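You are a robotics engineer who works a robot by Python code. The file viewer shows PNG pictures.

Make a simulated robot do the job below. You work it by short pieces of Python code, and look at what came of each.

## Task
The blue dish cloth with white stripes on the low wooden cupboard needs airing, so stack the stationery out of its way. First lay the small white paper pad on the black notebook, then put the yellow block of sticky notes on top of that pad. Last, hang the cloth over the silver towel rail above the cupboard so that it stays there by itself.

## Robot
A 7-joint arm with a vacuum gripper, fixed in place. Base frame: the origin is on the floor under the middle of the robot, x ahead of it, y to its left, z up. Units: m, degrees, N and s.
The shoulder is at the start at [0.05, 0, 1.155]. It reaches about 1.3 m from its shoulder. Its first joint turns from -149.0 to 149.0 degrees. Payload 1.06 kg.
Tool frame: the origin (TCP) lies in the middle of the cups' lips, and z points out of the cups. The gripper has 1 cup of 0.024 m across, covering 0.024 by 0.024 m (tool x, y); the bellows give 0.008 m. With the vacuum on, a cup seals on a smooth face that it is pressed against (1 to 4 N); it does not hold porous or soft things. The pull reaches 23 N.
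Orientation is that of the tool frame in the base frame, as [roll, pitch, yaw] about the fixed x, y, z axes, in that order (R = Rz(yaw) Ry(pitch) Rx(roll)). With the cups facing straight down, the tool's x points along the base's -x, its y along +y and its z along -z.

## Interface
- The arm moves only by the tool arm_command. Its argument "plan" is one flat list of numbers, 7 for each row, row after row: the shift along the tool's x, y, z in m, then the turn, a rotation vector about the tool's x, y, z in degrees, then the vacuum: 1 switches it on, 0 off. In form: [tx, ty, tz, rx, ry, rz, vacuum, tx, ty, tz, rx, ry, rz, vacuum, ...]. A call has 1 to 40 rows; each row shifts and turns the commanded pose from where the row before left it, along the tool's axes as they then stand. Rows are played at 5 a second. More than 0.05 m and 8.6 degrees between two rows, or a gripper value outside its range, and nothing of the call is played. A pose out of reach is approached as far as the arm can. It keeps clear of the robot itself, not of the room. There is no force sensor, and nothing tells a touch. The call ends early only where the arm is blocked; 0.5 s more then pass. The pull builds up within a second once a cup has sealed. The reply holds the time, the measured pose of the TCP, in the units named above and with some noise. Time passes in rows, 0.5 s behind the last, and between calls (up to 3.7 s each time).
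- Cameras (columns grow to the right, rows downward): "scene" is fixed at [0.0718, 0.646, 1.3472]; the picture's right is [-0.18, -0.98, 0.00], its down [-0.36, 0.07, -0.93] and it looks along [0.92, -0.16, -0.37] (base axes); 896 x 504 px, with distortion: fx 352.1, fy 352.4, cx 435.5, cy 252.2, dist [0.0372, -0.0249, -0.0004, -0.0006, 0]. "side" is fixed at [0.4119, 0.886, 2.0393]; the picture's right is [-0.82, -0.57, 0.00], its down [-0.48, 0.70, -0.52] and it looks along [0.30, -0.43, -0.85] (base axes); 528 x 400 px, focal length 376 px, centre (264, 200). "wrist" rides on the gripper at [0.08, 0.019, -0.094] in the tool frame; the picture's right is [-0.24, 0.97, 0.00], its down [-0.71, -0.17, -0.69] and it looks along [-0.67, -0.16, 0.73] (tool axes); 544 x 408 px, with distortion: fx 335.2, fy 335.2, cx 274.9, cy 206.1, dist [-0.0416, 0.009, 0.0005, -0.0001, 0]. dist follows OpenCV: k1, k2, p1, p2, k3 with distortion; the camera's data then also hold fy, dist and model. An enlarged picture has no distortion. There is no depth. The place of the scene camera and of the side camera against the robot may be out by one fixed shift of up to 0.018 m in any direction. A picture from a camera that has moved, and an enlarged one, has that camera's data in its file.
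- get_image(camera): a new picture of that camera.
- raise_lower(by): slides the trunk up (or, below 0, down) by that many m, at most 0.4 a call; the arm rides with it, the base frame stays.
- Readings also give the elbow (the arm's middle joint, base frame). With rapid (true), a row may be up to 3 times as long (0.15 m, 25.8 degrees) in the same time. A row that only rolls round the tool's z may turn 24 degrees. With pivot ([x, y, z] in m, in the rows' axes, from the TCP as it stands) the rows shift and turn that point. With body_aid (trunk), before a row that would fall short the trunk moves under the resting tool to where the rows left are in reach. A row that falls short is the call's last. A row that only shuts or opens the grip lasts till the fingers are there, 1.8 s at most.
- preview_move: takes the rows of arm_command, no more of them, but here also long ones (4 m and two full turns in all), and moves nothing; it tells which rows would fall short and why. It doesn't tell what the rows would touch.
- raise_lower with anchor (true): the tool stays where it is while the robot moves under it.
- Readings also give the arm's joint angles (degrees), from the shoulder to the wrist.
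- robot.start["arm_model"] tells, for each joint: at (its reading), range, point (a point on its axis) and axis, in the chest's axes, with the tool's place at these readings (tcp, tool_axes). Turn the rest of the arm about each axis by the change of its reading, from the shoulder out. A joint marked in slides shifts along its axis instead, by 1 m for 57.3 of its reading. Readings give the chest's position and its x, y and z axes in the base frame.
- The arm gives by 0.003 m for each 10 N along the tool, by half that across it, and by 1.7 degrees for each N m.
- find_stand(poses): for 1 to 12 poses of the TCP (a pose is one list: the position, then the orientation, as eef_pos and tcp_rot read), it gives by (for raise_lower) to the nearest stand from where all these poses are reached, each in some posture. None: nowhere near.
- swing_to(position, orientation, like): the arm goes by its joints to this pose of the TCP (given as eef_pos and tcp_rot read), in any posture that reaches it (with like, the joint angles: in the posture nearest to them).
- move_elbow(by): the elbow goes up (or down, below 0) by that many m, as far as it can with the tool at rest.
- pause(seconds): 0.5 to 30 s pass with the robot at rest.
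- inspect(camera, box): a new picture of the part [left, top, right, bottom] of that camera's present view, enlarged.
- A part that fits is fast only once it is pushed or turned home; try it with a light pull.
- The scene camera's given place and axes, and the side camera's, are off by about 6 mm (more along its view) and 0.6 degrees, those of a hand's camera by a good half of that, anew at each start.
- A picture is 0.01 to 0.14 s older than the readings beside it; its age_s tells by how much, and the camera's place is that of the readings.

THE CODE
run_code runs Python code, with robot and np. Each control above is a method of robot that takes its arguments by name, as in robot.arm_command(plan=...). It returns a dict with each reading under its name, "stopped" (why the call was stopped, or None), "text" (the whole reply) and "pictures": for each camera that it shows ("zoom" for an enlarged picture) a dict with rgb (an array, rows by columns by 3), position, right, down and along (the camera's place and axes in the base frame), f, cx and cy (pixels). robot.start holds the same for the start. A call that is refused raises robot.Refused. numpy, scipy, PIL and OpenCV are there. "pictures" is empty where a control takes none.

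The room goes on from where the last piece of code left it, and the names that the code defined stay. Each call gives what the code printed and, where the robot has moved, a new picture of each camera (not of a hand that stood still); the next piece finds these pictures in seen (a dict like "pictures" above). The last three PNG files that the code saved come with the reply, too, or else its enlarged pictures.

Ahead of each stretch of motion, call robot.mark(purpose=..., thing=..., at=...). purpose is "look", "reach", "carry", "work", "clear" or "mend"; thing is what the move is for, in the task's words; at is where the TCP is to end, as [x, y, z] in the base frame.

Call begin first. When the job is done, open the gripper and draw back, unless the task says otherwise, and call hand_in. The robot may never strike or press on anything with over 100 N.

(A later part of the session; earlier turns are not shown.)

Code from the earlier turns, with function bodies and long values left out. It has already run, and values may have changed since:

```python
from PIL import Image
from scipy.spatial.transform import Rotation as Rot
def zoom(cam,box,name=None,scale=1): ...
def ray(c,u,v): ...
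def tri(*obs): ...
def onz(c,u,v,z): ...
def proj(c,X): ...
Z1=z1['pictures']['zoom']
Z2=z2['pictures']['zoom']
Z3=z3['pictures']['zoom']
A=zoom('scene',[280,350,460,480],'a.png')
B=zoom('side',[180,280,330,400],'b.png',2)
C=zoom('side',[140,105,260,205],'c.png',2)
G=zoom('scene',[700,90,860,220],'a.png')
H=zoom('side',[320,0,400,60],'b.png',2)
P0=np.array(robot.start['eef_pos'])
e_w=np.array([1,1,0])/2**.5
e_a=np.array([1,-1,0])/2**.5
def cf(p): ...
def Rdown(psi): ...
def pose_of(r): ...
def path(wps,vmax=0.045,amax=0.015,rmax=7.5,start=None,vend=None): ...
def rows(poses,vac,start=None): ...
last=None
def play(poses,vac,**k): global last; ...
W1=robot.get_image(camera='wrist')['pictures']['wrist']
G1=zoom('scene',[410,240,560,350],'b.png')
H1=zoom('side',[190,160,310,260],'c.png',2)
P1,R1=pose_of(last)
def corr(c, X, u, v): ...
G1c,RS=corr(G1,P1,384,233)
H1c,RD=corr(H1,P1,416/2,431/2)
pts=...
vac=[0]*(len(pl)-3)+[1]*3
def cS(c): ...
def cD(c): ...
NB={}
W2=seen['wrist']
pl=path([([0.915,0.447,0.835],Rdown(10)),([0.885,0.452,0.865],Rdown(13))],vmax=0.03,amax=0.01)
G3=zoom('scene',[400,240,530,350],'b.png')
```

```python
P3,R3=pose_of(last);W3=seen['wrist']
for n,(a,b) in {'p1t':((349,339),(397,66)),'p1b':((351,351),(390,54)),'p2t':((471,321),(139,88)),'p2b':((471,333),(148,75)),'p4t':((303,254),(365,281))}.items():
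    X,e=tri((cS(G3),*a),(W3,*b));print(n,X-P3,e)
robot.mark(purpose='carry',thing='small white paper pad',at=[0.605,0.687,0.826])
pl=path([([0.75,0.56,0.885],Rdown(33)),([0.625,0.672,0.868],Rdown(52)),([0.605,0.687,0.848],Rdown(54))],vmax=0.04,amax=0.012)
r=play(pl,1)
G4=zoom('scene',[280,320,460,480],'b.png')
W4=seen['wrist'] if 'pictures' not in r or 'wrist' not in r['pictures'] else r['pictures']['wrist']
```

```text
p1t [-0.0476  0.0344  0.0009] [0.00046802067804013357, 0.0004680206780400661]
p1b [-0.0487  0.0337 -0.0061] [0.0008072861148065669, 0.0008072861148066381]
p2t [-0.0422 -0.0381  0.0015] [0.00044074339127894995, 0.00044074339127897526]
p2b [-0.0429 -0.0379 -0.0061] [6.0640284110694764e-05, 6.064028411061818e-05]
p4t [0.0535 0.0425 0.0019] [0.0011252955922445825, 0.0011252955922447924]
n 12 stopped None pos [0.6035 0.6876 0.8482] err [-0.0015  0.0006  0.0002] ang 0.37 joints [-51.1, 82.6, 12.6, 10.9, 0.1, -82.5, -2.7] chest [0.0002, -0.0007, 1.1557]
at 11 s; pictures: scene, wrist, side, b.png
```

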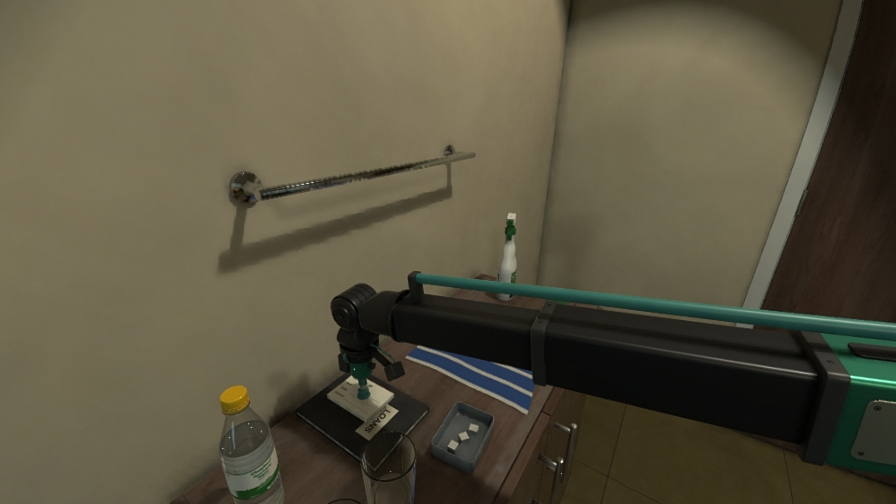

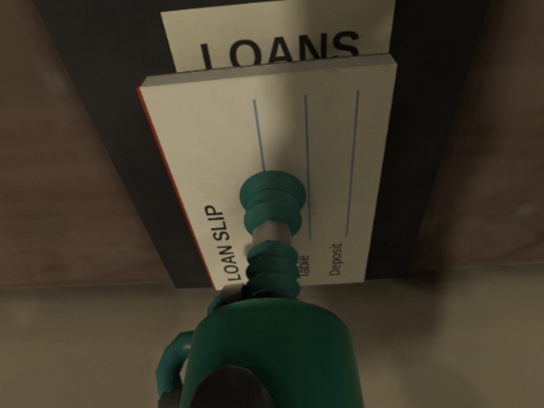

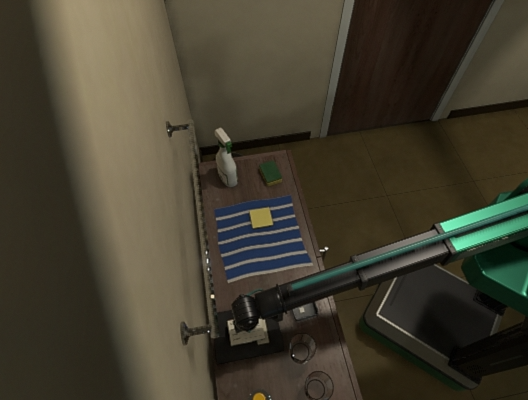

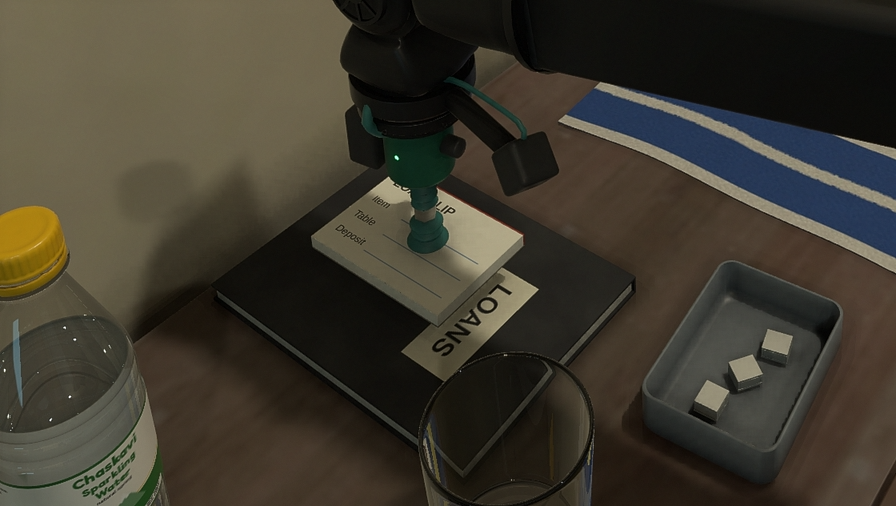

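```python
P4,R4=pose_of(last);W4=seen['wrist']
print('cup',proj(cS(G4),P4))
G4c,_=corr(G4,P4,427,237)
print('lab2',tri((G4c,539,290),(W4,161,12)))
print('n4',tri((corr(A,P4,*proj(A,onz(G4,427,237,P4[2])))[0],388,64),(W4,175,288)))
print('padcorner',tri((G4c,436,316),(W4,397,66))[0]-P4,tri((G4c,436,326),(W4,390,54))[0]-P4)
```

```text
cup [424.0131 247.8666]
lab2 (array([0.5933, 0.6231, 0.8058]), [0.0008071593596457339, 0.0008071593596454133])
n4 (array([0.7304, 0.7088, 0.8169]), [0.003322885354402891, 0.003322885354402775])
padcorner [-0.0568 -0.0043 -0.0017] [-0.0569 -0.0043 -0.0093]
at 11 s; pictures: none, as the robot has not moved
```

```python
from scipy.optimize import least_squares
for z in (0.805,0.81,0.815,0.82):
    l1,l2=onz(W4,35,0,z),onz(W4,175,288,z);r1,r2=onz(W4,490,0,z),onz(W4,415,277,z)
    print(z,(l1-r1)@e_a,(l2-r2)@e_a, l2)
H4=zoom('side',[190,270,310,380],'c.png',2)
Image.fromarray(W4['rgb']).resize((1088,816),Image.BICUBIC).point(lambda v:min(255,v*2)).save('a.png')
G4b=zoom('scene',[315,360,415,440],'b.png')
```

```text
0.805 0.1663820791497944 0.17570656286198164 [0.7541 0.716  0.805 ]
0.81 0.1603841671400686 0.16937251229017256 [0.7465 0.713  0.81  ]
0.815 0.15438625513034288 0.1630384617183637 [0.7389 0.7101 0.815 ]
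0.82 0.14838834312061708 0.15670441114655476 [0.7312 0.7071 0.82  ]
at 11 s; pictures: c.png, a.png, b.png
```

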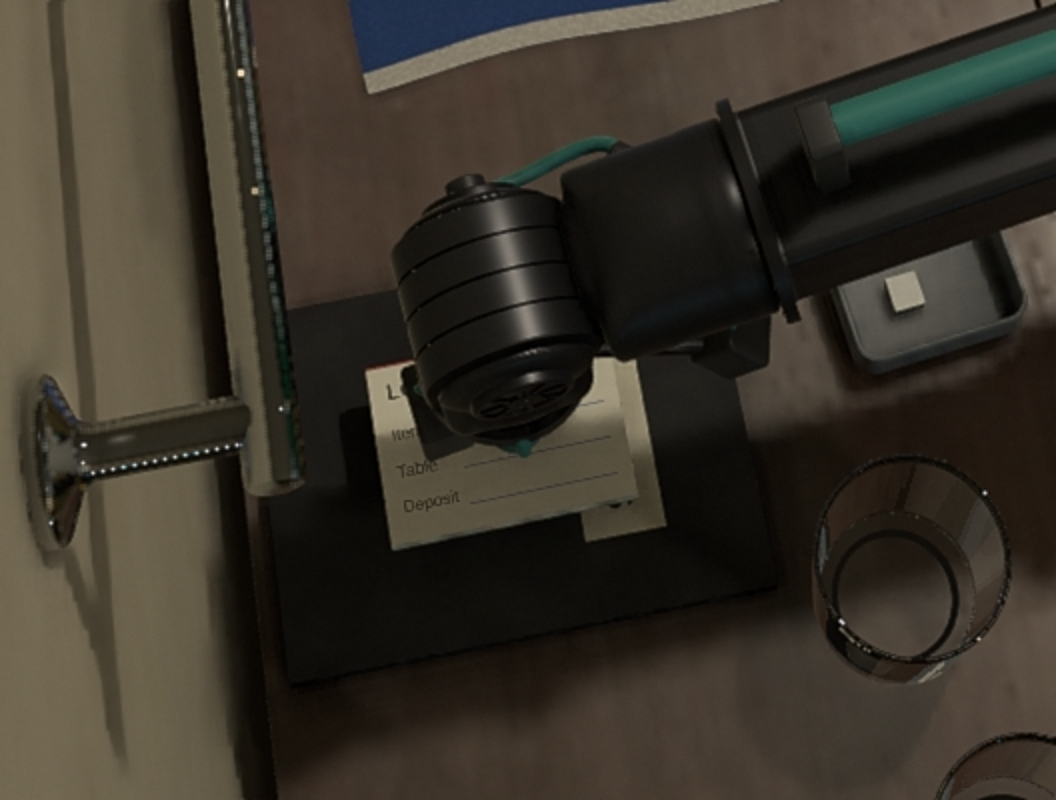

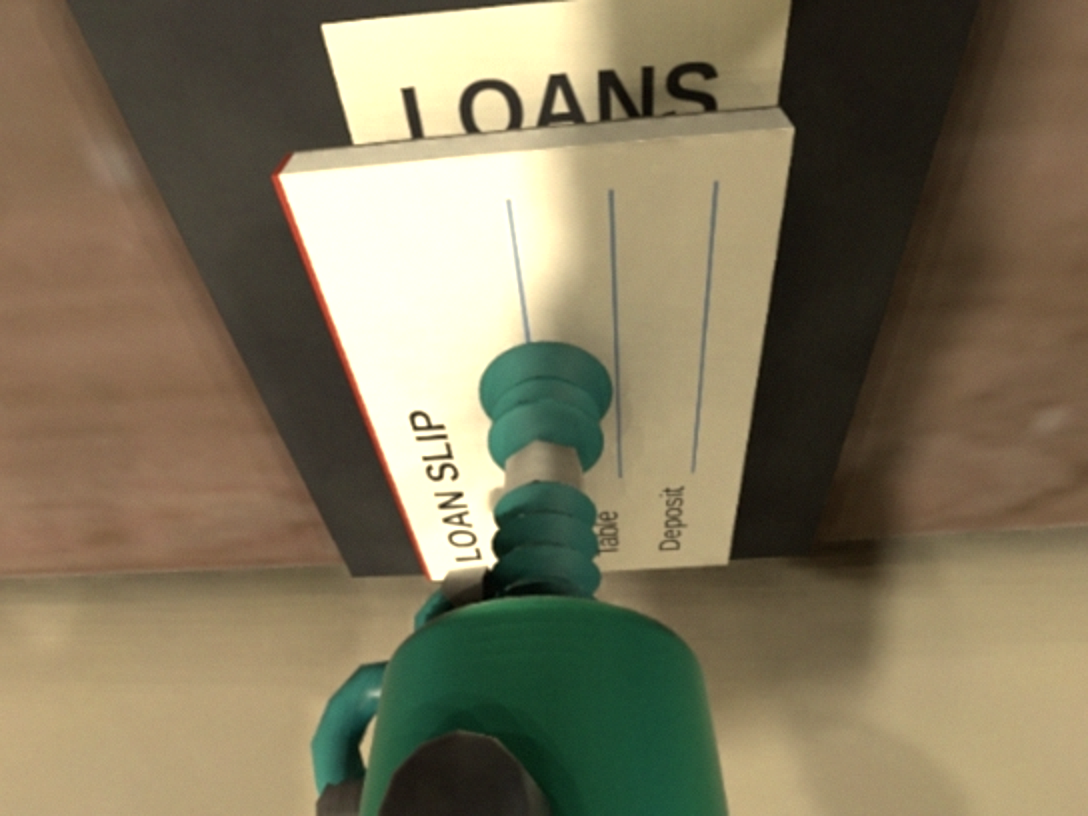

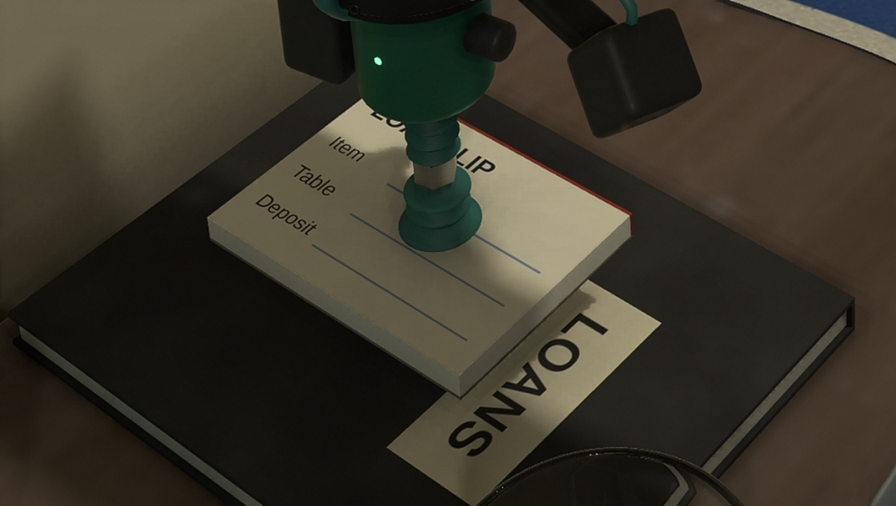

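```python
def adj(c,kind,x):
    c=dict(c)
    if kind=='S': t=x[0:3]+x[18:21];Rm=Rot.from_rotvec(x[3:6]).as_matrix()
    elif kind=='D': t=x[6:9]+x[18:21];Rm=Rot.from_rotvec(x[9:12]).as_matrix()
    else:
        Bm=np.array([c['right'],c['down'],c['along']]).T
        t=Bm@x[12:15];Rm=Rot.from_rotvec(Bm@x[15:18]).as_matrix()
    c['position']=c['position']+t
    for k in('right','down','along'):c[k]=Rm@c[k]
    return c
known=[(G,'S',333,423,P0),(H,'D',218.5,268.5,P0),(G1,'S',384,233,P1),(H1,'D',208,215.5,P1),(G4b,'S',440,222,P4),(G3,'S',391,291,P3),(W1,'W',272.6,194,P1)]
obs={}
for n,(a,b,c) in pts.items():
    obs[n]=[(G1,'S',*a)]+([(H1,'D',b[0]/2,b[1]/2)] if b else [])+([(W1,'W',c[0]/2,c[1]/2)] if c else [])
obs['p1'].append((W2,'W',396,66));obs['p2'].append((W2,'W',139,88));obs['p4'].append((W2,'W',365,281))
for n,a,b in [('n1',(679,225),(657,146)),('n2',(466,460),(722,469)),('n3',(157,235),(277,558)),('lab1',(507,208),(518,257)),('lab2',(560,239),(590,245)),('lab3',(390,316),(547,430))]:
    obs[n]=[(A,'S',*a),(B,'D',b[0]/2,b[1]/2)]
obs['lab2'].append((W4,'W',161,11.5));obs['n3'].append((W4,'W',407,278));obs['n4']=[(A,'S',388,64),(W4,'W',176,288)]
obs['h1']=[(G4b,'S',459,376),(H4,'D',637/2,496/2),(W4,'W',397,64)]
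obs['h1b']=[(G4b,'S',459,398),(W4,'W',390,54)]
obs['h2']=[(G4b,'S',631,215),(W4,'W',137,89)]
obs['h4']=[(G4b,'S',207,217),(H4,'D',391/2,547/2),(W4,'W',365,282)]
for n,a,b in [('cl1',(179,279),(181,347)),('cl2',(566,457),(443,293)),('cl3',(686,213),(373,78)),('cl4',(368,111),(139,121))]:
    obs[n]=[(Z1,'S',*a),(Z2,'D',*b)]
obs['railn']=[(Z3,'S',146,236),(B,'D',131,189)];obs['railf']=[(Z3,'S',815,111),(C,'D',225.5,61)]
def BA():
    names=list(obs);X0=np.array([tri(*[(o[0],o[2],o[3]) for o in obs[n]])[0] for n in names])
    sig=np.r_[[.005]*3,[.008]*3,[.005]*3,[.008]*3,[.003]*3,[.005]*3,[.008]*3]
    def res(v):
        x=v[:21];X=v[21:].reshape(-1,3);r=list(x/sig)
        for c,k,u,w,P in known:
            cc=adj(c,k,x);d=np.linalg.norm(P-cc['position']);r+=list((proj(cc,P)-[u,w])/c['f']*d/0.0008)
        for n,P in zip(names,X):
            for c,k,u,w in obs[n]:
                cc=adj(c,k,x);d=np.linalg.norm(P-cc['position']);r+=list((proj(cc,P)-[u,w])/c['f']*d/0.0008)
        return np.array(r)
    s=least_squares(res,np.r_[np.zeros(21),X0.ravel()],loss='soft_l1')
    return s.x[:21],dict(zip(names,s.x[21:].reshape(-1,3))),s
xc,PT,sol=BA()
print(xc,np.sqrt(np.mean(sol.fun**2)),np.abs(sol.fun).max())
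for n,v in PT.items():print(n,v,cf(v))
print(P4)
```

```text
[-0.002   0.0014 -0.0005 -0.0028  0.002   0.0008 -0.0002 -0.0012  0.0023
 -0.0023 -0.0065 -0.0022  0.0019 -0.0016  0.0008  0.0005 -0.0079 -0.0042
 -0.0071  0.0004  0.0047] 0.51876066954045 2.1970289674831984
p1 [0.8717 0.486  0.8101] [0.96   0.2728 0.8101]
p2 [0.8725 0.4139 0.8128] [0.9097 0.3243 0.8128]
p3 [0.9774 0.4167 0.8107] [0.9857 0.3965 0.8107]
p4 [0.9745 0.4885 0.81  ] [1.0345 0.3437 0.81  ]
y4 [0.8583 0.325  0.8109] [0.8367 0.3771 0.8109]
y3 [0.8052 0.2719 0.8118] [0.7616 0.3771 0.8118]
y2 [0.752  0.3259 0.8114] [0.7622 0.3013 0.8114]
y1 [0.8066 0.3781 0.8105] [0.8377 0.303  0.8105]
n1 [0.5881 0.5641 0.8133] [0.8147 0.017  0.8133]
n2 [0.4803 0.6721 0.8119] [ 0.8149 -0.1356  0.8119]
n3 [0.6265 0.8195 0.8143] [ 1.0225 -0.1365  0.8143]
lab1 [0.6137 0.6477 0.814 ] [ 0.8919 -0.0241  0.814 ]
lab2 [0.5882 0.6232 0.8148] [ 0.8566 -0.0248  0.8148]
lab3 [0.5568 0.7046 0.8143] [ 0.892  -0.1045  0.8143]
n4 [0.7383 0.7109 0.8126] [1.0247 0.0193 0.8126]
h1 [0.5454 0.6821 0.8491] [ 0.868  -0.0967  0.8491]
h1b [0.5456 0.6823 0.841 ] [ 0.8683 -0.0967  0.841 ]
h2 [0.5995 0.6306 0.8473] [ 0.8698 -0.022   0.8473]
h4 [0.6183 0.7566 0.8495] [ 0.9722 -0.0978  0.8495]
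cl1 [0.7572 0.5955 0.8031] [0.9565 0.1144 0.8031]
cl2 [0.5486 0.3764 0.8017] [0.6541 0.1218 0.8017]
cl3 [0.7697 0.1745 0.8026] [0.6676 0.4208 0.8026]
cl4 [0.9778 0.3914 0.8013] [0.9682 0.4146 0.8013]
railn [0.5852 0.804  1.2428] [ 0.9823 -0.1547  1.2428]
railf [1.0177 0.3699 1.2431] [0.9812 0.4581 1.2431]
[0.6035 0.6876 0.8482]
at 11 s; pictures: none, as the robot has not moved
```

```python
robot.mark(purpose='carry',thing='small white paper pad',at=[0.605,0.688,0.819])
pl=path([([0.605,0.688,0.819],Rdown(54))],vmax=0.012,amax=0.008,vend=0.003)
n=len(pl);pl+=[pl[-1]]*3
r=play(pl,[1]*(n+1)+[0]*2)
robot.mark(purpose='clear',thing='small white paper pad',at=[0.612,0.675,0.865])
pl=path([([0.605,0.688,0.84],Rdown(54)),([0.612,0.675,0.865],Rdown(53))],vmax=0.03,amax=0.01,vend=0.02)
r=play(pl,0)
G5=zoom('scene',[300,350,440,470],'b.png')
```

```text
n 7 stopped None pos [0.6046 0.6877 0.8197] err [-0.0004 -0.0003  0.0007] ang 0.36 joints [-51.1, 80.8, 12.7, 11.0, 0.1, -80.6, -3.1] chest [0.0001, -0.0006, 1.1557]
n 4 stopped None pos [0.6124 0.6756 0.8636] err [ 0.0004  0.0006 -0.0014] ang 0.25 joints [-50.2, 83.6, 12.4, 10.7, 0.1, -83.4, -3.0] chest [0.0002, -0.0005, 1.1557]
at 14 s; pictures: scene, wrist, side, b.png
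```

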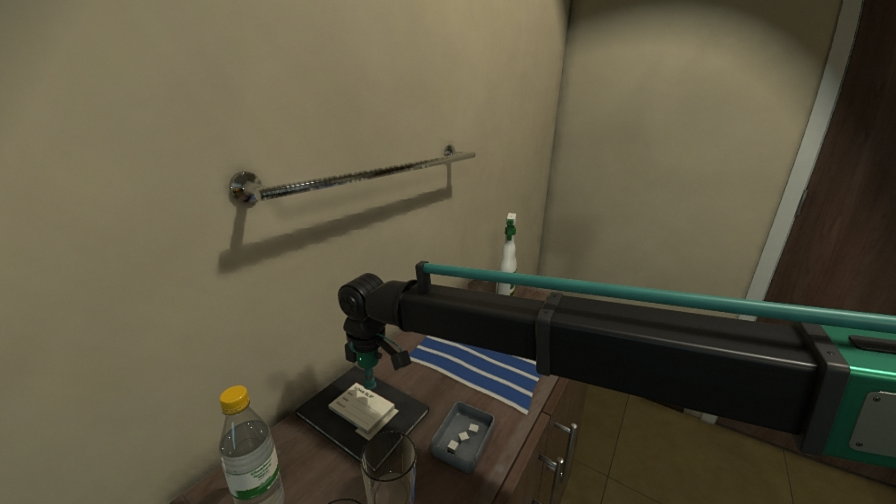

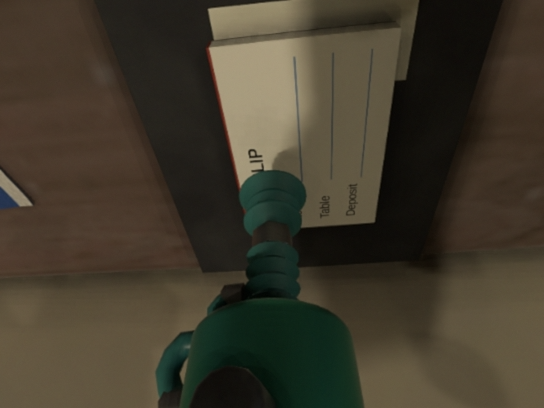

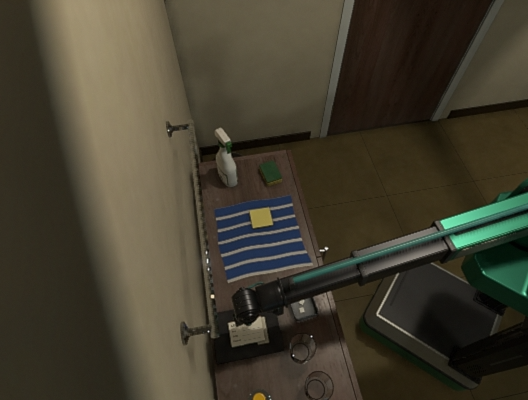

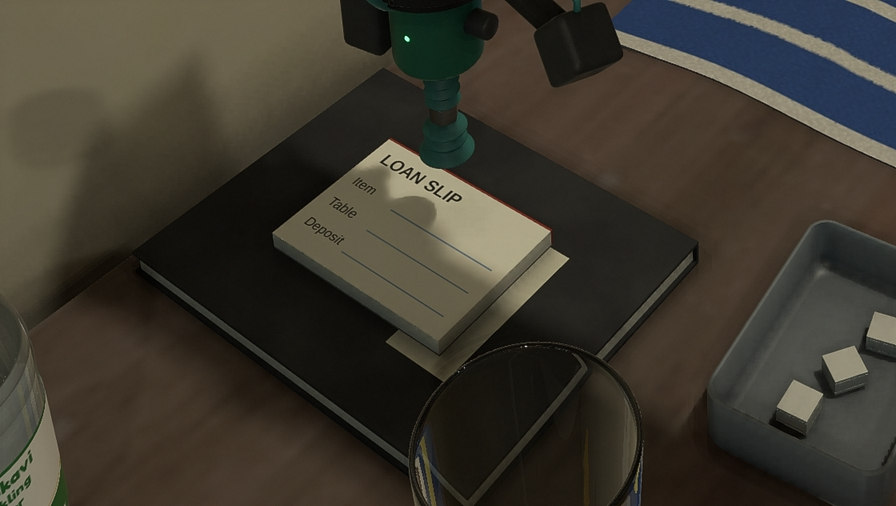

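```python
aS=lambda c:adj(c,'S',xc);aD=lambda c:adj(c,'D',xc);aW=lambda c:adj(c,'W',xc)
W5=seen['wrist']
pc=[onz(aS(G5),u,v,0.8215) for u,v in [(273,233),(389,139),(551,231),(439,342)]]
print([cf(p) for p in pc]);padc=np.mean(pc,0);print(padc)
print(tri((aS(G5),439,342),(aW(W5),401,29)),tri((aS(G5),273,233),(aW(W5),375,222)))
yc=np.mean([PT[k] for k in('y1','y2','y3','y4')],0);print(yc)
robot.mark(purpose='reach',thing='yellow block of sticky notes',at=[float(yc[0]),float(yc[1]),0.8085])
pl=path([([0.70,0.51,0.885],Rdown(46)),([yc[0]-0.008,yc[1]+0.015,0.86],Rdown(40)),([yc[0],yc[1],0.83],Rdown(40)),([yc[0],yc[1],0.8085],Rdown(40))],vmax=0.04,amax=0.01,vend=0.003)
pl+=[pl[-1]]*2
r=play(pl,[0]*(len(pl)-3)+[1]*3)
G6=zoom('scene',[450,290,550,370],'b.png')
```

```text
[array([ 0.973 , -0.0964,  0.8215]), array([ 0.9744, -0.0236,  0.8215]), array([ 0.8697, -0.0226,  0.8215]), array([ 0.8683, -0.0957,  0.8215])]
[0.6094 0.6936 0.8215]
(array([0.5455, 0.6819, 0.8226]), [0.00036982022906857464, 0.0003698202290683898]) (array([0.6176, 0.7557, 0.8232]), [0.0003420722105524519, 0.00034207221055257224])
[0.8056 0.3252 0.8112]
n 17 stopped None pos [0.8067 0.3249 0.8087] err [ 0.0011 -0.0003  0.0002] ang 0.33 joints [-23.3, 79.4, 11.0, 9.5, 0.0, -79.2, -16.8] chest [-0.0002, -0.0007, 1.1558]
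at 17 s; pictures: scene, wrist, side, b.png
```

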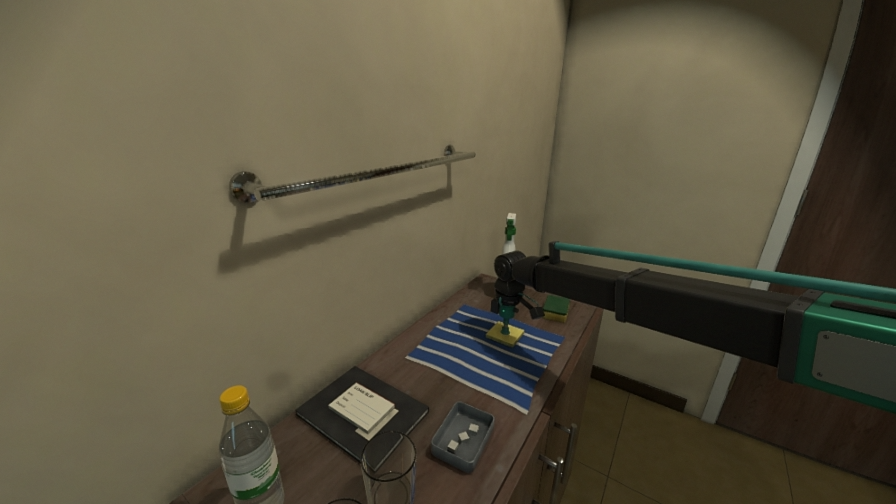

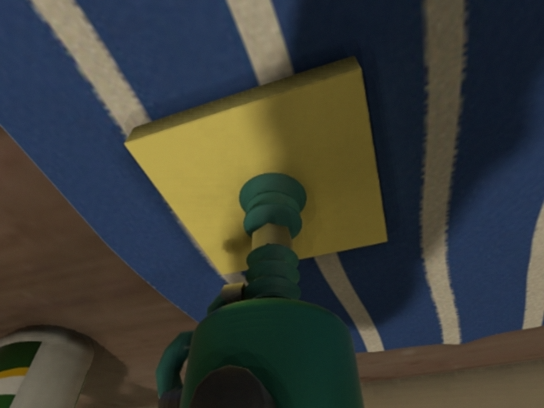

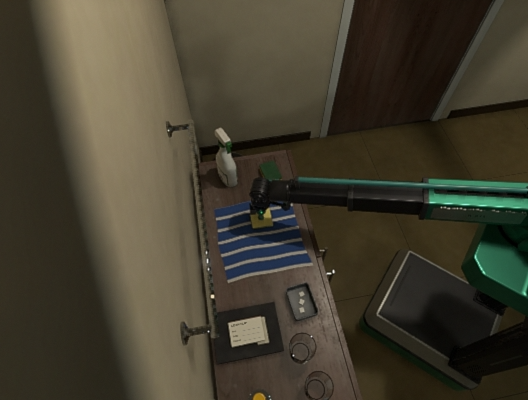

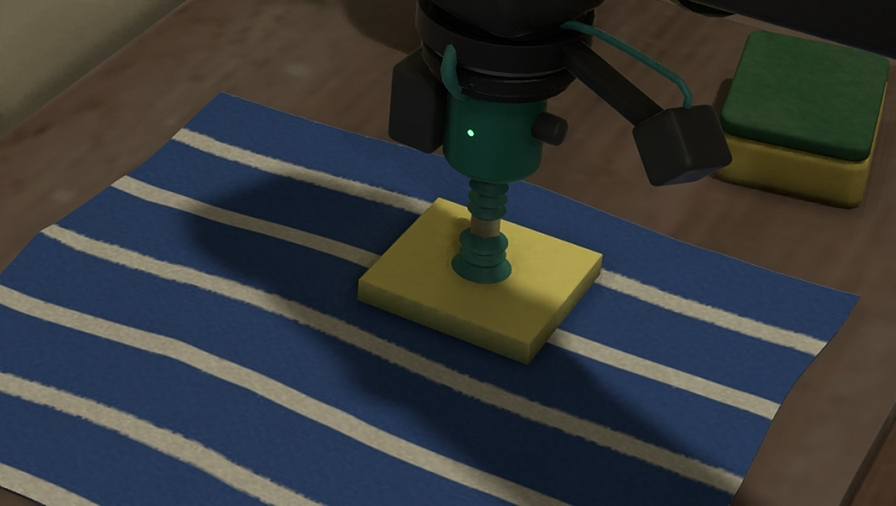

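```python
W6=seen['wrist'];P6,R6=pose_of(last)
robot.mark(purpose='carry',thing='yellow block of sticky notes',at=[0.609,0.693,0.829])
pl=path([([yc[0],yc[1],0.83],Rdown(40)),([yc[0]-0.012,yc[1]+0.02,0.86],Rdown(40))],vmax=0.03,amax=0.01,vend=0.02)
r=play(pl,1)
W7=robot.get_image(camera='wrist')['pictures']['wrist']
def ymask(w):
    a=w['rgb'].astype(float);return (a[...,0]>70)&(a[...,2]<0.55*a[...,0])&(a[...,1]>0.75*a[...,0])
m6,m7=ymask(W6),ymask(W7);iou=(m6&m7).sum()/(m6|m7).sum();print(iou)
if iou>0.75:
    pl=path([([0.70,0.52,0.885],Rdown(40)),([0.620,0.675,0.872],Rdown(40)),([0.609,0.693,0.850],Rdown(40))],vmax=0.04,amax=0.012)
    r=play(pl,1)
G7=zoom('scene',[315,360,415,440],'b.png')
```

```text
n 4 stopped None pos [0.7928 0.346  0.8599] err [-0.0008  0.0008 -0.0001] ang 0.24 joints [-25.0, 82.9, 10.7, 9.2, 0.0, -82.6, -15.1] chest [0.0002, -0.0006, 1.1557]
0.9102174705382092
n 13 stopped None pos [0.6087 0.6945 0.8493] err [-0.0003  0.0015 -0.0007] ang 0.33 joints [-51.1, 82.8, 12.6, 11.3, -0.1, -82.6, 11.1] chest [0.0002, -0.0006, 1.1557]
at 21 s; pictures: scene, wrist, side, b.png
```

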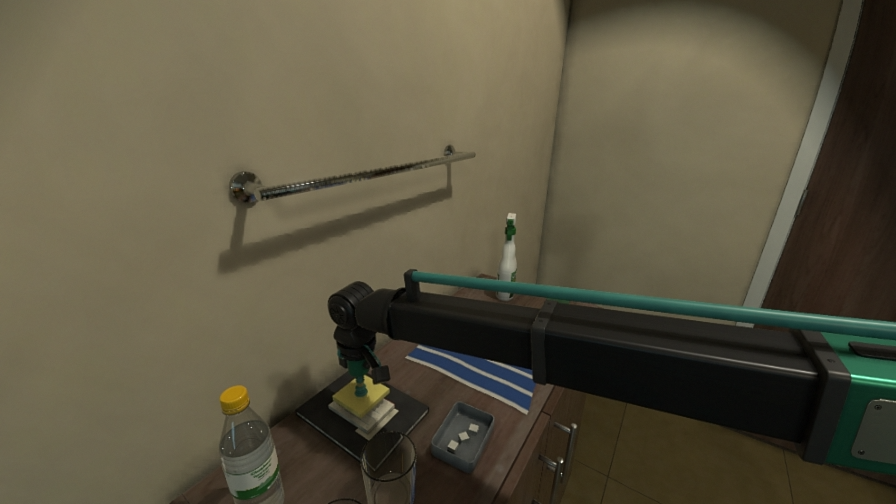

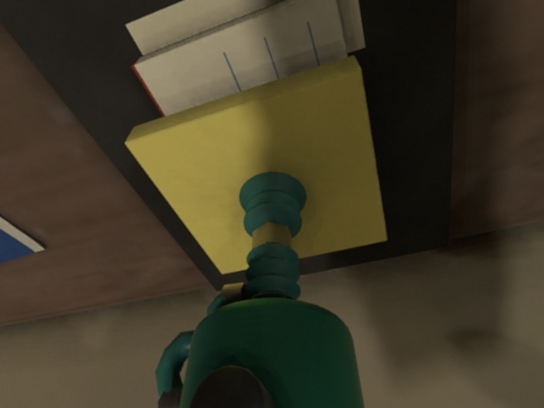

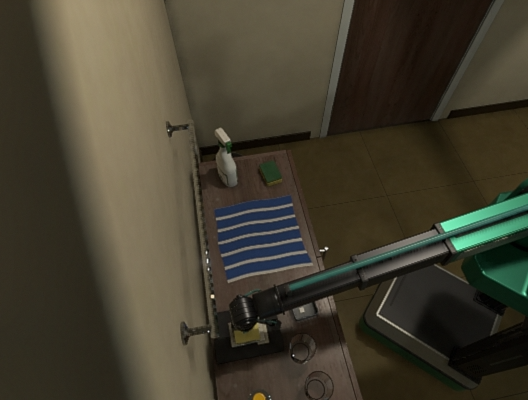

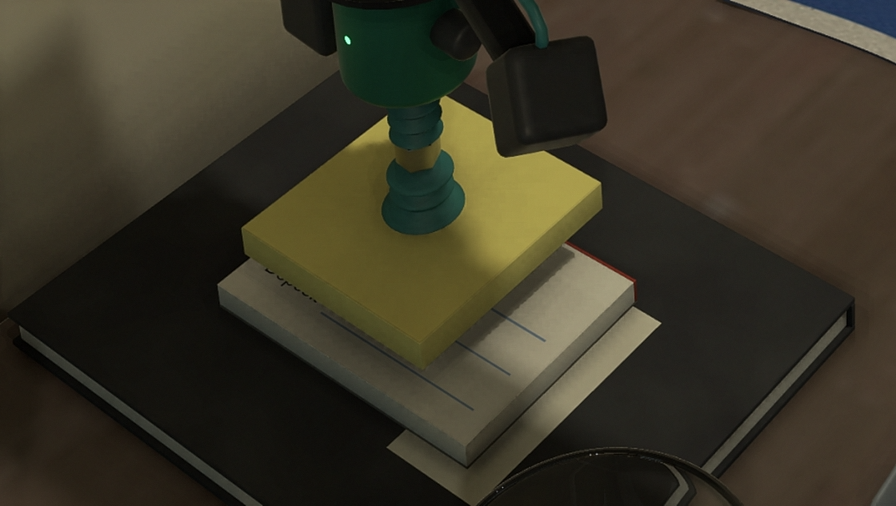

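```python
P7,R7=pose_of(last);W7=seen['wrist']
t_=tri((aS(G7),423,342),(aW(W7),361,68))[0];b_=tri((aS(G7),424,370),(aW(W7),354,56))[0]
print(t_-P7,b_-P7)
ycs=[onz(aS(G7),u,v,P7[2]) for u,v in [(242,229),(601,182)]];print(np.mean(ycs,0),P7,padc)
robot.mark(purpose='carry',thing='yellow block of sticky notes',at=[0.609,0.693,0.829])
pl=path([([0.609,0.693,0.829],Rdown(40))],vmax=0.010,amax=0.007,vend=0.003)
n=len(pl);pl+=[pl[-1]]*3
r=play(pl,[1]*(n+1)+[0]*2)
robot.mark(purpose='clear',thing='yellow block of sticky notes',at=[0.63,0.64,0.90])
pl=path([([0.609,0.693,0.852],Rdown(40)),([0.63,0.64,0.90],Rdown(40))],vmax=0.035,amax=0.01,vend=0.02)
r=play(pl,0)
G8=zoom('scene',[300,350,440,470],'b.png')
H8=zoom('side',[195,180,335,300],'c.png',2)
```

```text
[-0.0536 -0.0023  0.0048] [-0.053  -0.0018 -0.0062]
[0.6124 0.6924 0.8493] [0.6087 0.6945 0.8493] [0.6094 0.6936 0.8215]
n 7 stopped None pos [0.61   0.6942 0.8285] err [ 0.001   0.0012 -0.0005] ang 0.32 joints [-51.1, 81.5, 12.7, 11.4, -0.1, -81.3, 11.0] chest [0.0001, -0.0006, 1.1557]
n 5 stopped None pos [0.6301 0.6408 0.9005] err [0.0001 0.0008 0.0005] ang 0.32 joints [-47.8, 85.9, 11.7, 10.4, 0.0, -85.5, 7.7] chest [0.0002, -0.0004, 1.1557]
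at 25 s; pictures: scene, wrist, side, b.png, c.png
```

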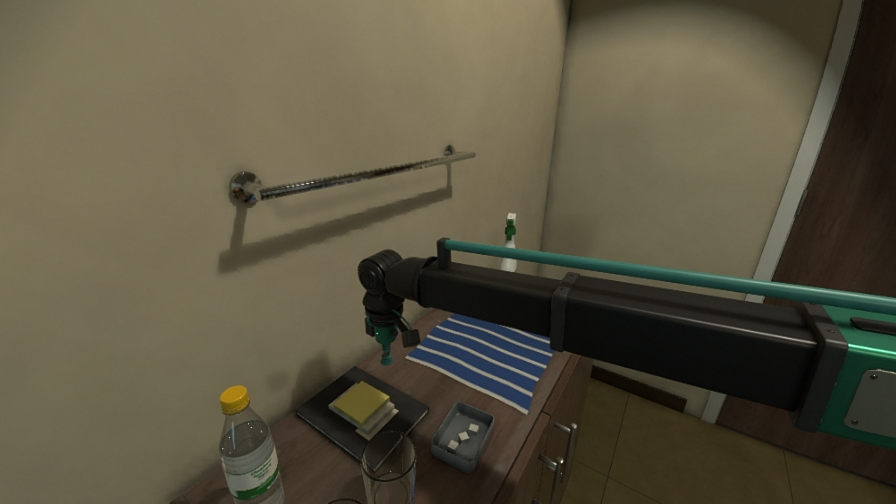

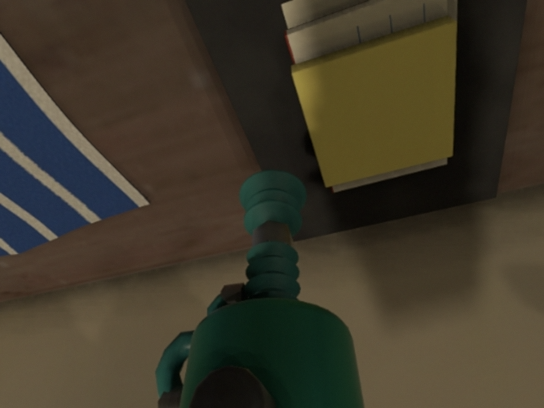

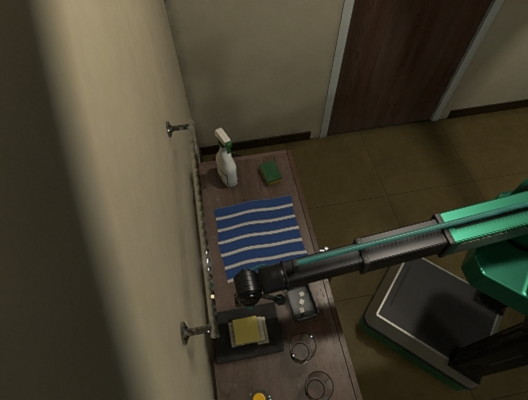

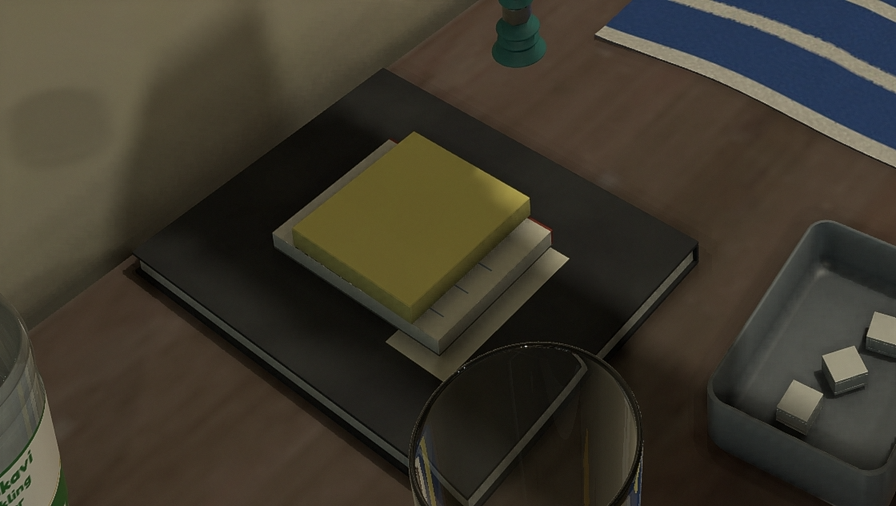

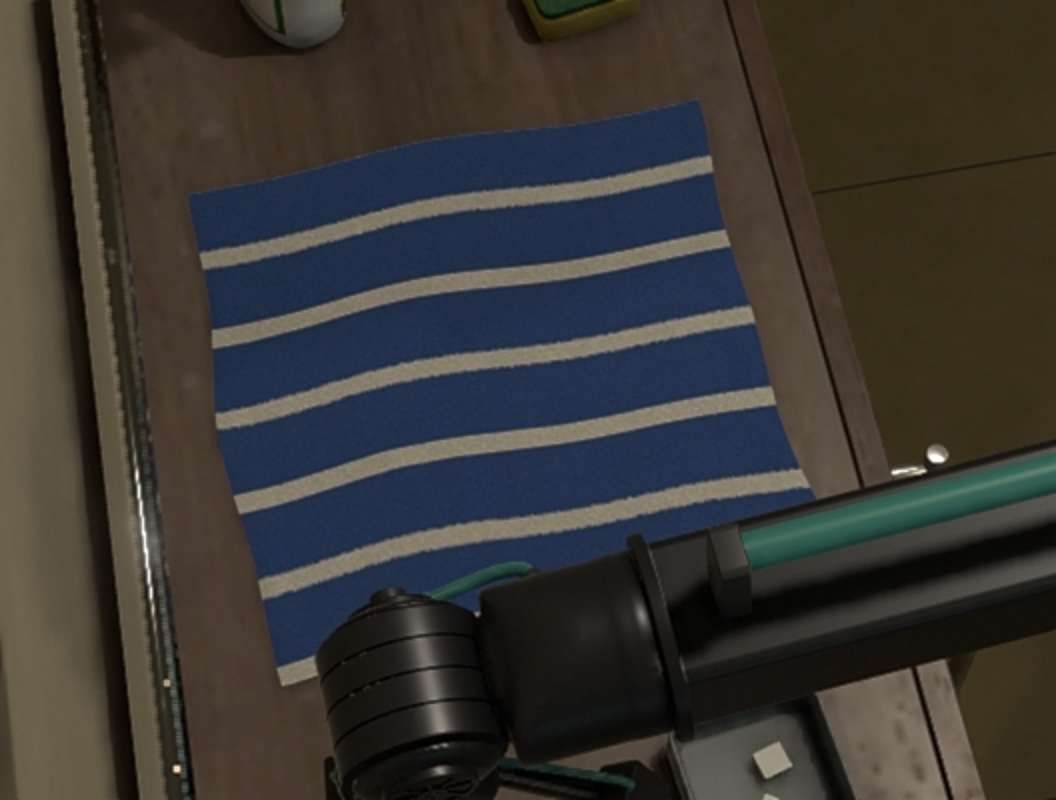

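```python
import time, shutil, os
print(os.cpu_count())
W8=seen['wrist']
K1=zoom('scene',[500,370,640,504],'a.png')
K2=zoom('side',[285,225,365,295],'b.png',2)
K3=robot.inspect(camera='wrist',box=[0,60,240,330])['pictures']['zoom'];Image.fromarray(K3['rgb']).resize((1088,816),Image.BICUBIC).point(lambda v:min(255,int(v*1.6))).save('c.png')
print(cf(onz(aW(W8),0,303,0.801)),cf(onz(aW(W8),230,252,0.801)))
```

```text
2
[1.0366 0.3685 0.801 ] [1.0329 0.0813 0.801 ]
at 25 s; pictures: a.png, b.png, c.png
```

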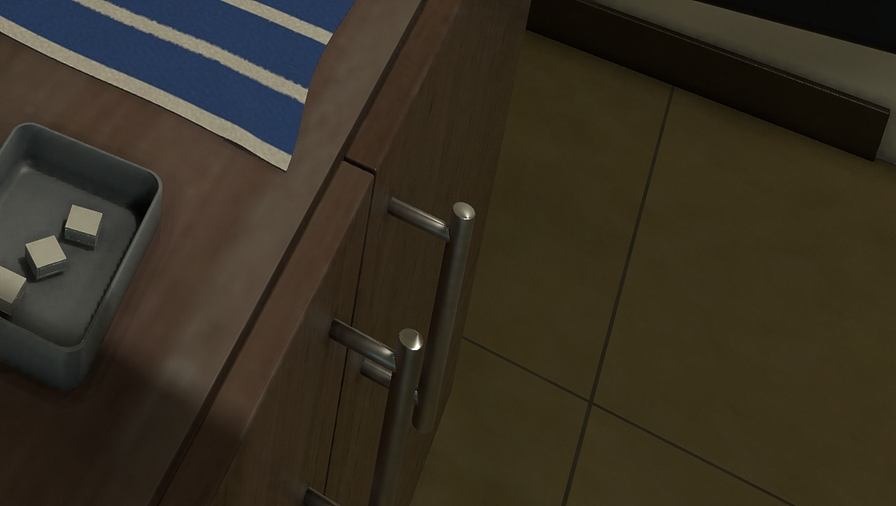

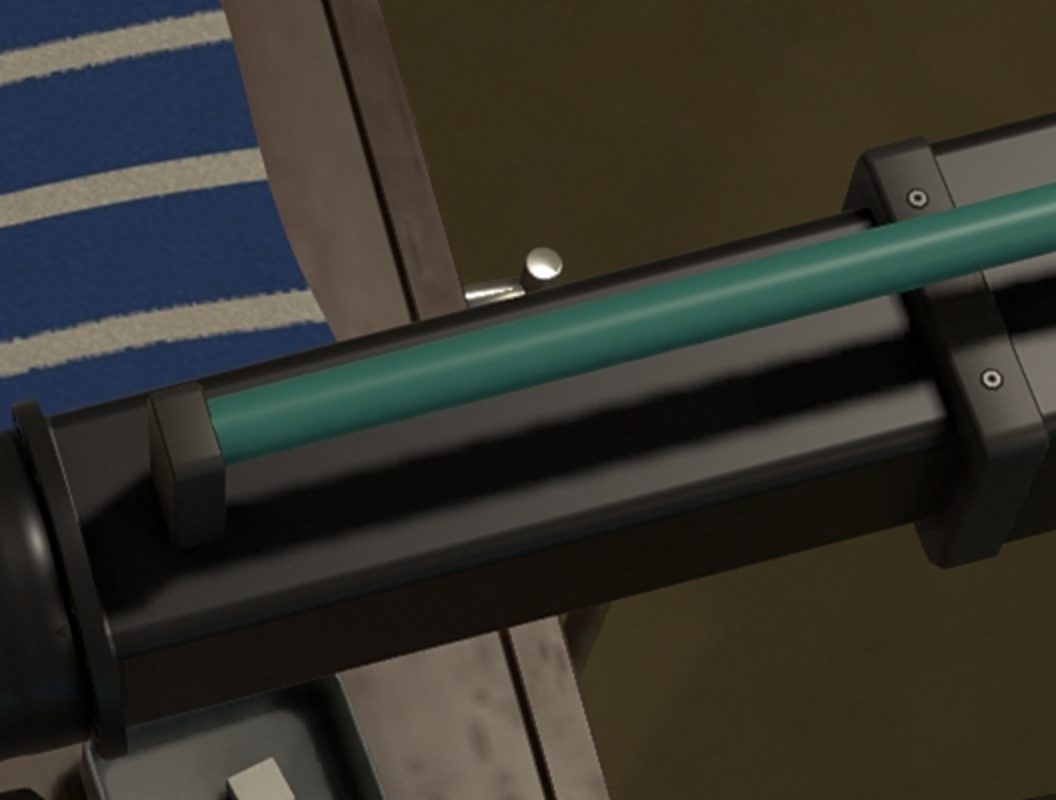

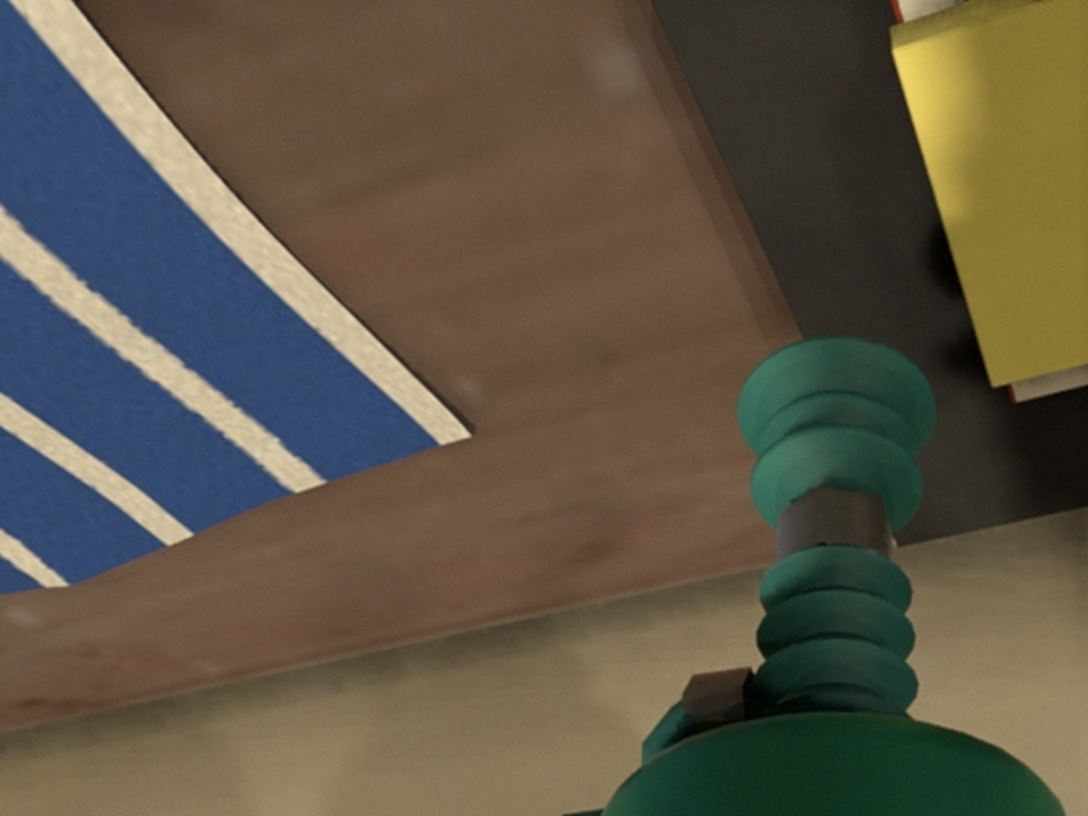

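```python
def wf(w,a,z): return w*e_w+a*e_a+np.array([0,0,z])
g=wf(0.705,0.27,0.7985)
robot.mark(purpose='reach',thing='blue dish cloth',at=[float(v) for v in g])
pl=path([(wf(0.76,0.18,0.89),Rdown(42)),(wf(0.71,0.262,0.85),Rdown(45)),(wf(0.705,0.27,0.82),Rdown(45)),(g,Rdown(45))],vmax=0.04,amax=0.01,vend=0.003)
pl+=[pl[-1]]*5
r=play(pl,[0]*(len(pl)-6)+[1]*6)
W9=robot.get_image(camera='wrist')['pictures']['wrist']
G9=zoom('scene',[480,330,580,410],'a.png')
robot.mark(purpose='carry',thing='blue dish cloth',at=[float(v) for v in wf(0.705,0.27,0.83)])
pl=path([(wf(0.705,0.27,0.83),Rdown(45))],vmax=0.012,amax=0.005)
r=play(pl,1)
G10=zoom('scene',[480,330,580,410],'b.png')
Image.fromarray(W9['rgb']).save('c.png')
```

```text
n 19 stopped None pos [0.6903 0.3087 0.7977] err [ 0.0009  0.0011 -0.0008] ang 0.36 joints [-25.8, 77.1, 7.7, 6.6, 0.0, -77.3, -19.4] chest [0.0, -0.0007, 1.1557]
n 5 stopped None pos [0.6922 0.3092 0.8304] err [0.0028 0.0016 0.0004] ang 0.46 joints [-25.7, 79.5, 7.6, 6.4, 0.0, -79.8, -19.5] chest [0.0003, -0.0005, 1.1557]
at 30 s; pictures: scene, wrist, side, a.png, b.png, c.png
```

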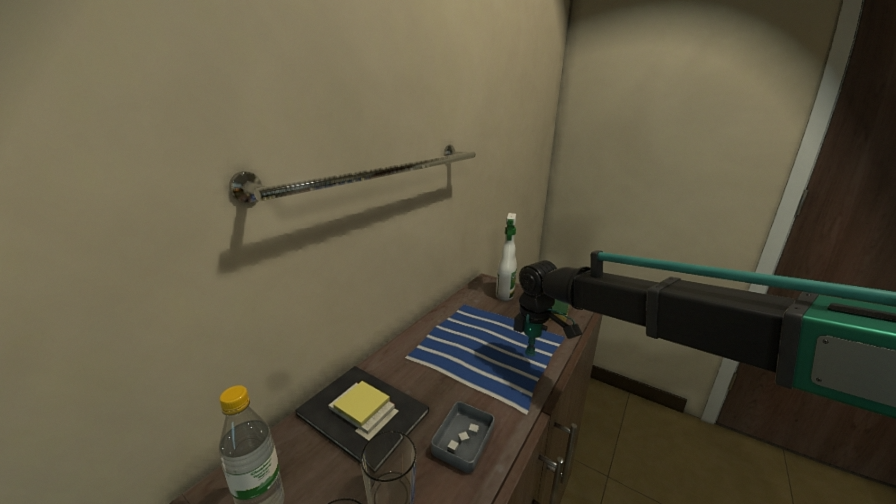

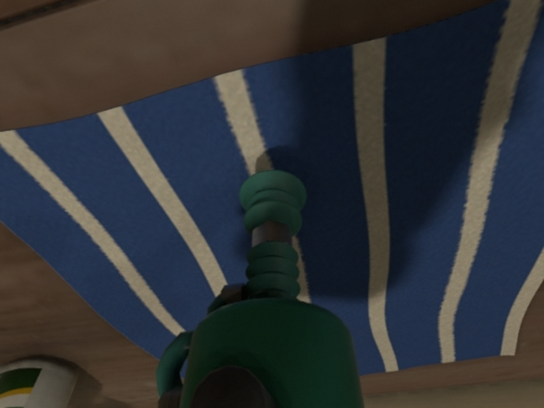

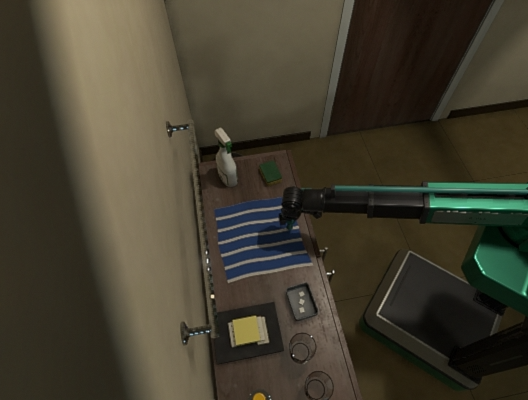

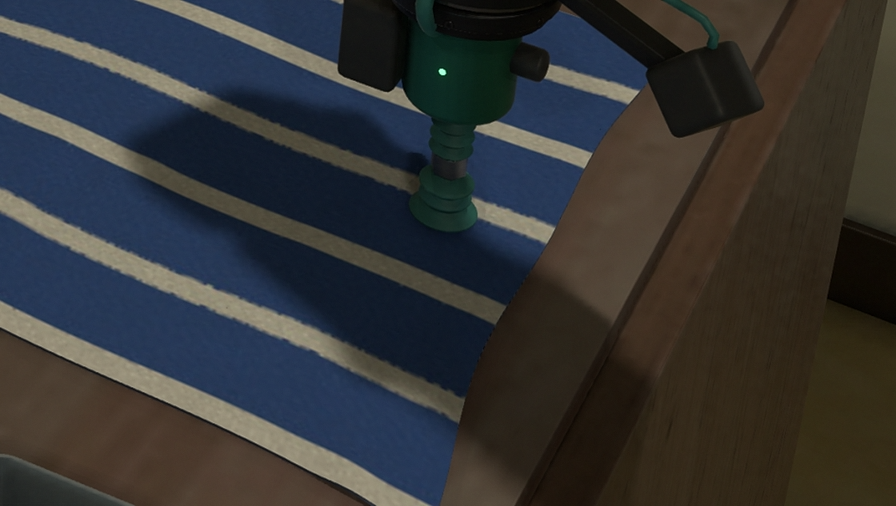

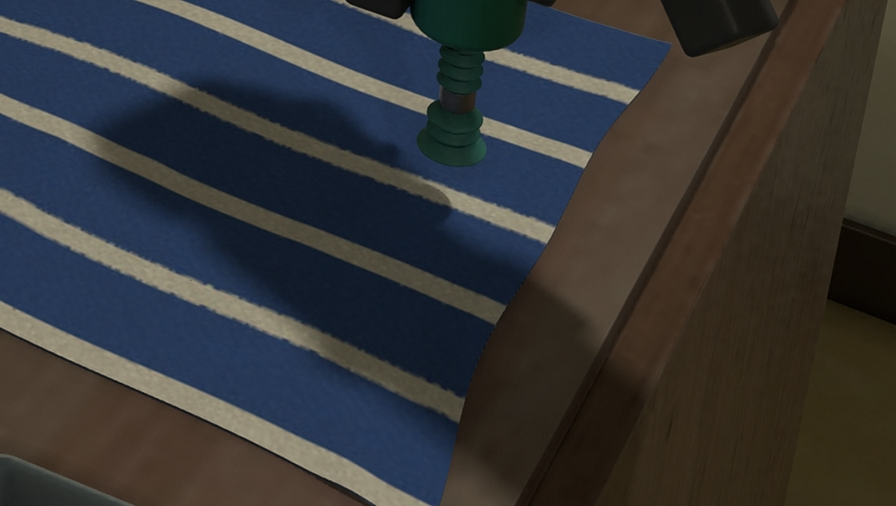

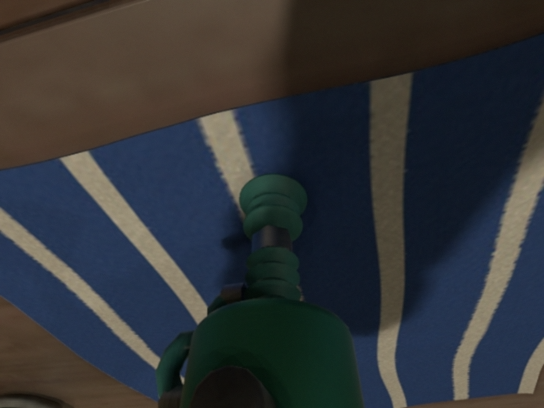

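```python
print([ (n,shutil.which(n)) for n in ('gcc','cc','g++','clang','tcc')])
hd=tri((aS(K1),463,211),(aD(K2),544/2,264/2));print('handle top',cf(hd[0]),hd[1])
print('door edge',cf(onz(aS(K1),375,171,0.799)),cf(onz(aS(K1),345,157,0.801)),cf(onz(aS(Z1),808,120,0.799)), cf(onz(aD(K2),466/2,305/2,0.799)),cf(onz(aD(K2),381/2,0,0.799)))
print('sponge',[cf(onz(aS(Z1),u,v,0.801)) for u,v in [(613,150),(688,167)]])
print('tray',[cf(onz(aS(K1),u,v,0.826)) for u,v in [(25,124),(160,178),(75,350)]])
print('bottle',cf(onz(aS(Z1),498,98,0.801)))
print('mounts',cf(tri((aS(Z3),102,213),(aD(B),40/2,358/2))[0]),cf(tri((aS(Z3),736,98),(aD(C),266/2,194/2))[0]))
# rail diameter
for u,v1,v2 in [(160,214,251),(450,162,192)]:
    X=PT['railn'];p,d1=ray(aS(Z3),u,v1);p,d2=ray(aS(Z3),u,v2);dm=d1+d2
    t=(0.982-p@e_w)/(dm@e_w);print('rail dia',np.linalg.norm(dm*t)*np.linalg.norm(d1-d2),(p+dm*t)[2])
L1=zoom('scene',[480,280,600,380],'a.png')
L2=zoom('side',[255,175,325,245],'b.png',2)
```

```text
[('gcc', None), ('cc', None), ('g++', None), ('clang', None), ('tcc', None)]
handle top [0.5788 0.1957 0.755 ] [0.0007374762900131239, 0.0007374762900130634]
door edge [0.6178 0.1498 0.799 ] [0.6332 0.1479 0.801 ] [0.6169 0.6462 0.799 ] [0.6174 0.1689 0.799 ] [0.6163 0.2791 0.799 ]
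sponge [array([0.7508, 0.4832, 0.801 ]), array([0.6868, 0.4942, 0.801 ])]
tray [array([0.7687, 0.0495, 0.826 ]), array([0.6968, 0.0578, 0.826 ]), array([ 0.6857, -0.0459,  0.826 ])]
bottle [0.8763 0.511  0.801 ]
mounts [ 1.0496 -0.137   1.2428] [1.0463 0.4287 1.252 ]
rail dia 0.016564408703554637 1.2433559316370877
rail dia 0.016892920179470545 1.2442110694200164
at 30 s; pictures: a.png, b.png
```

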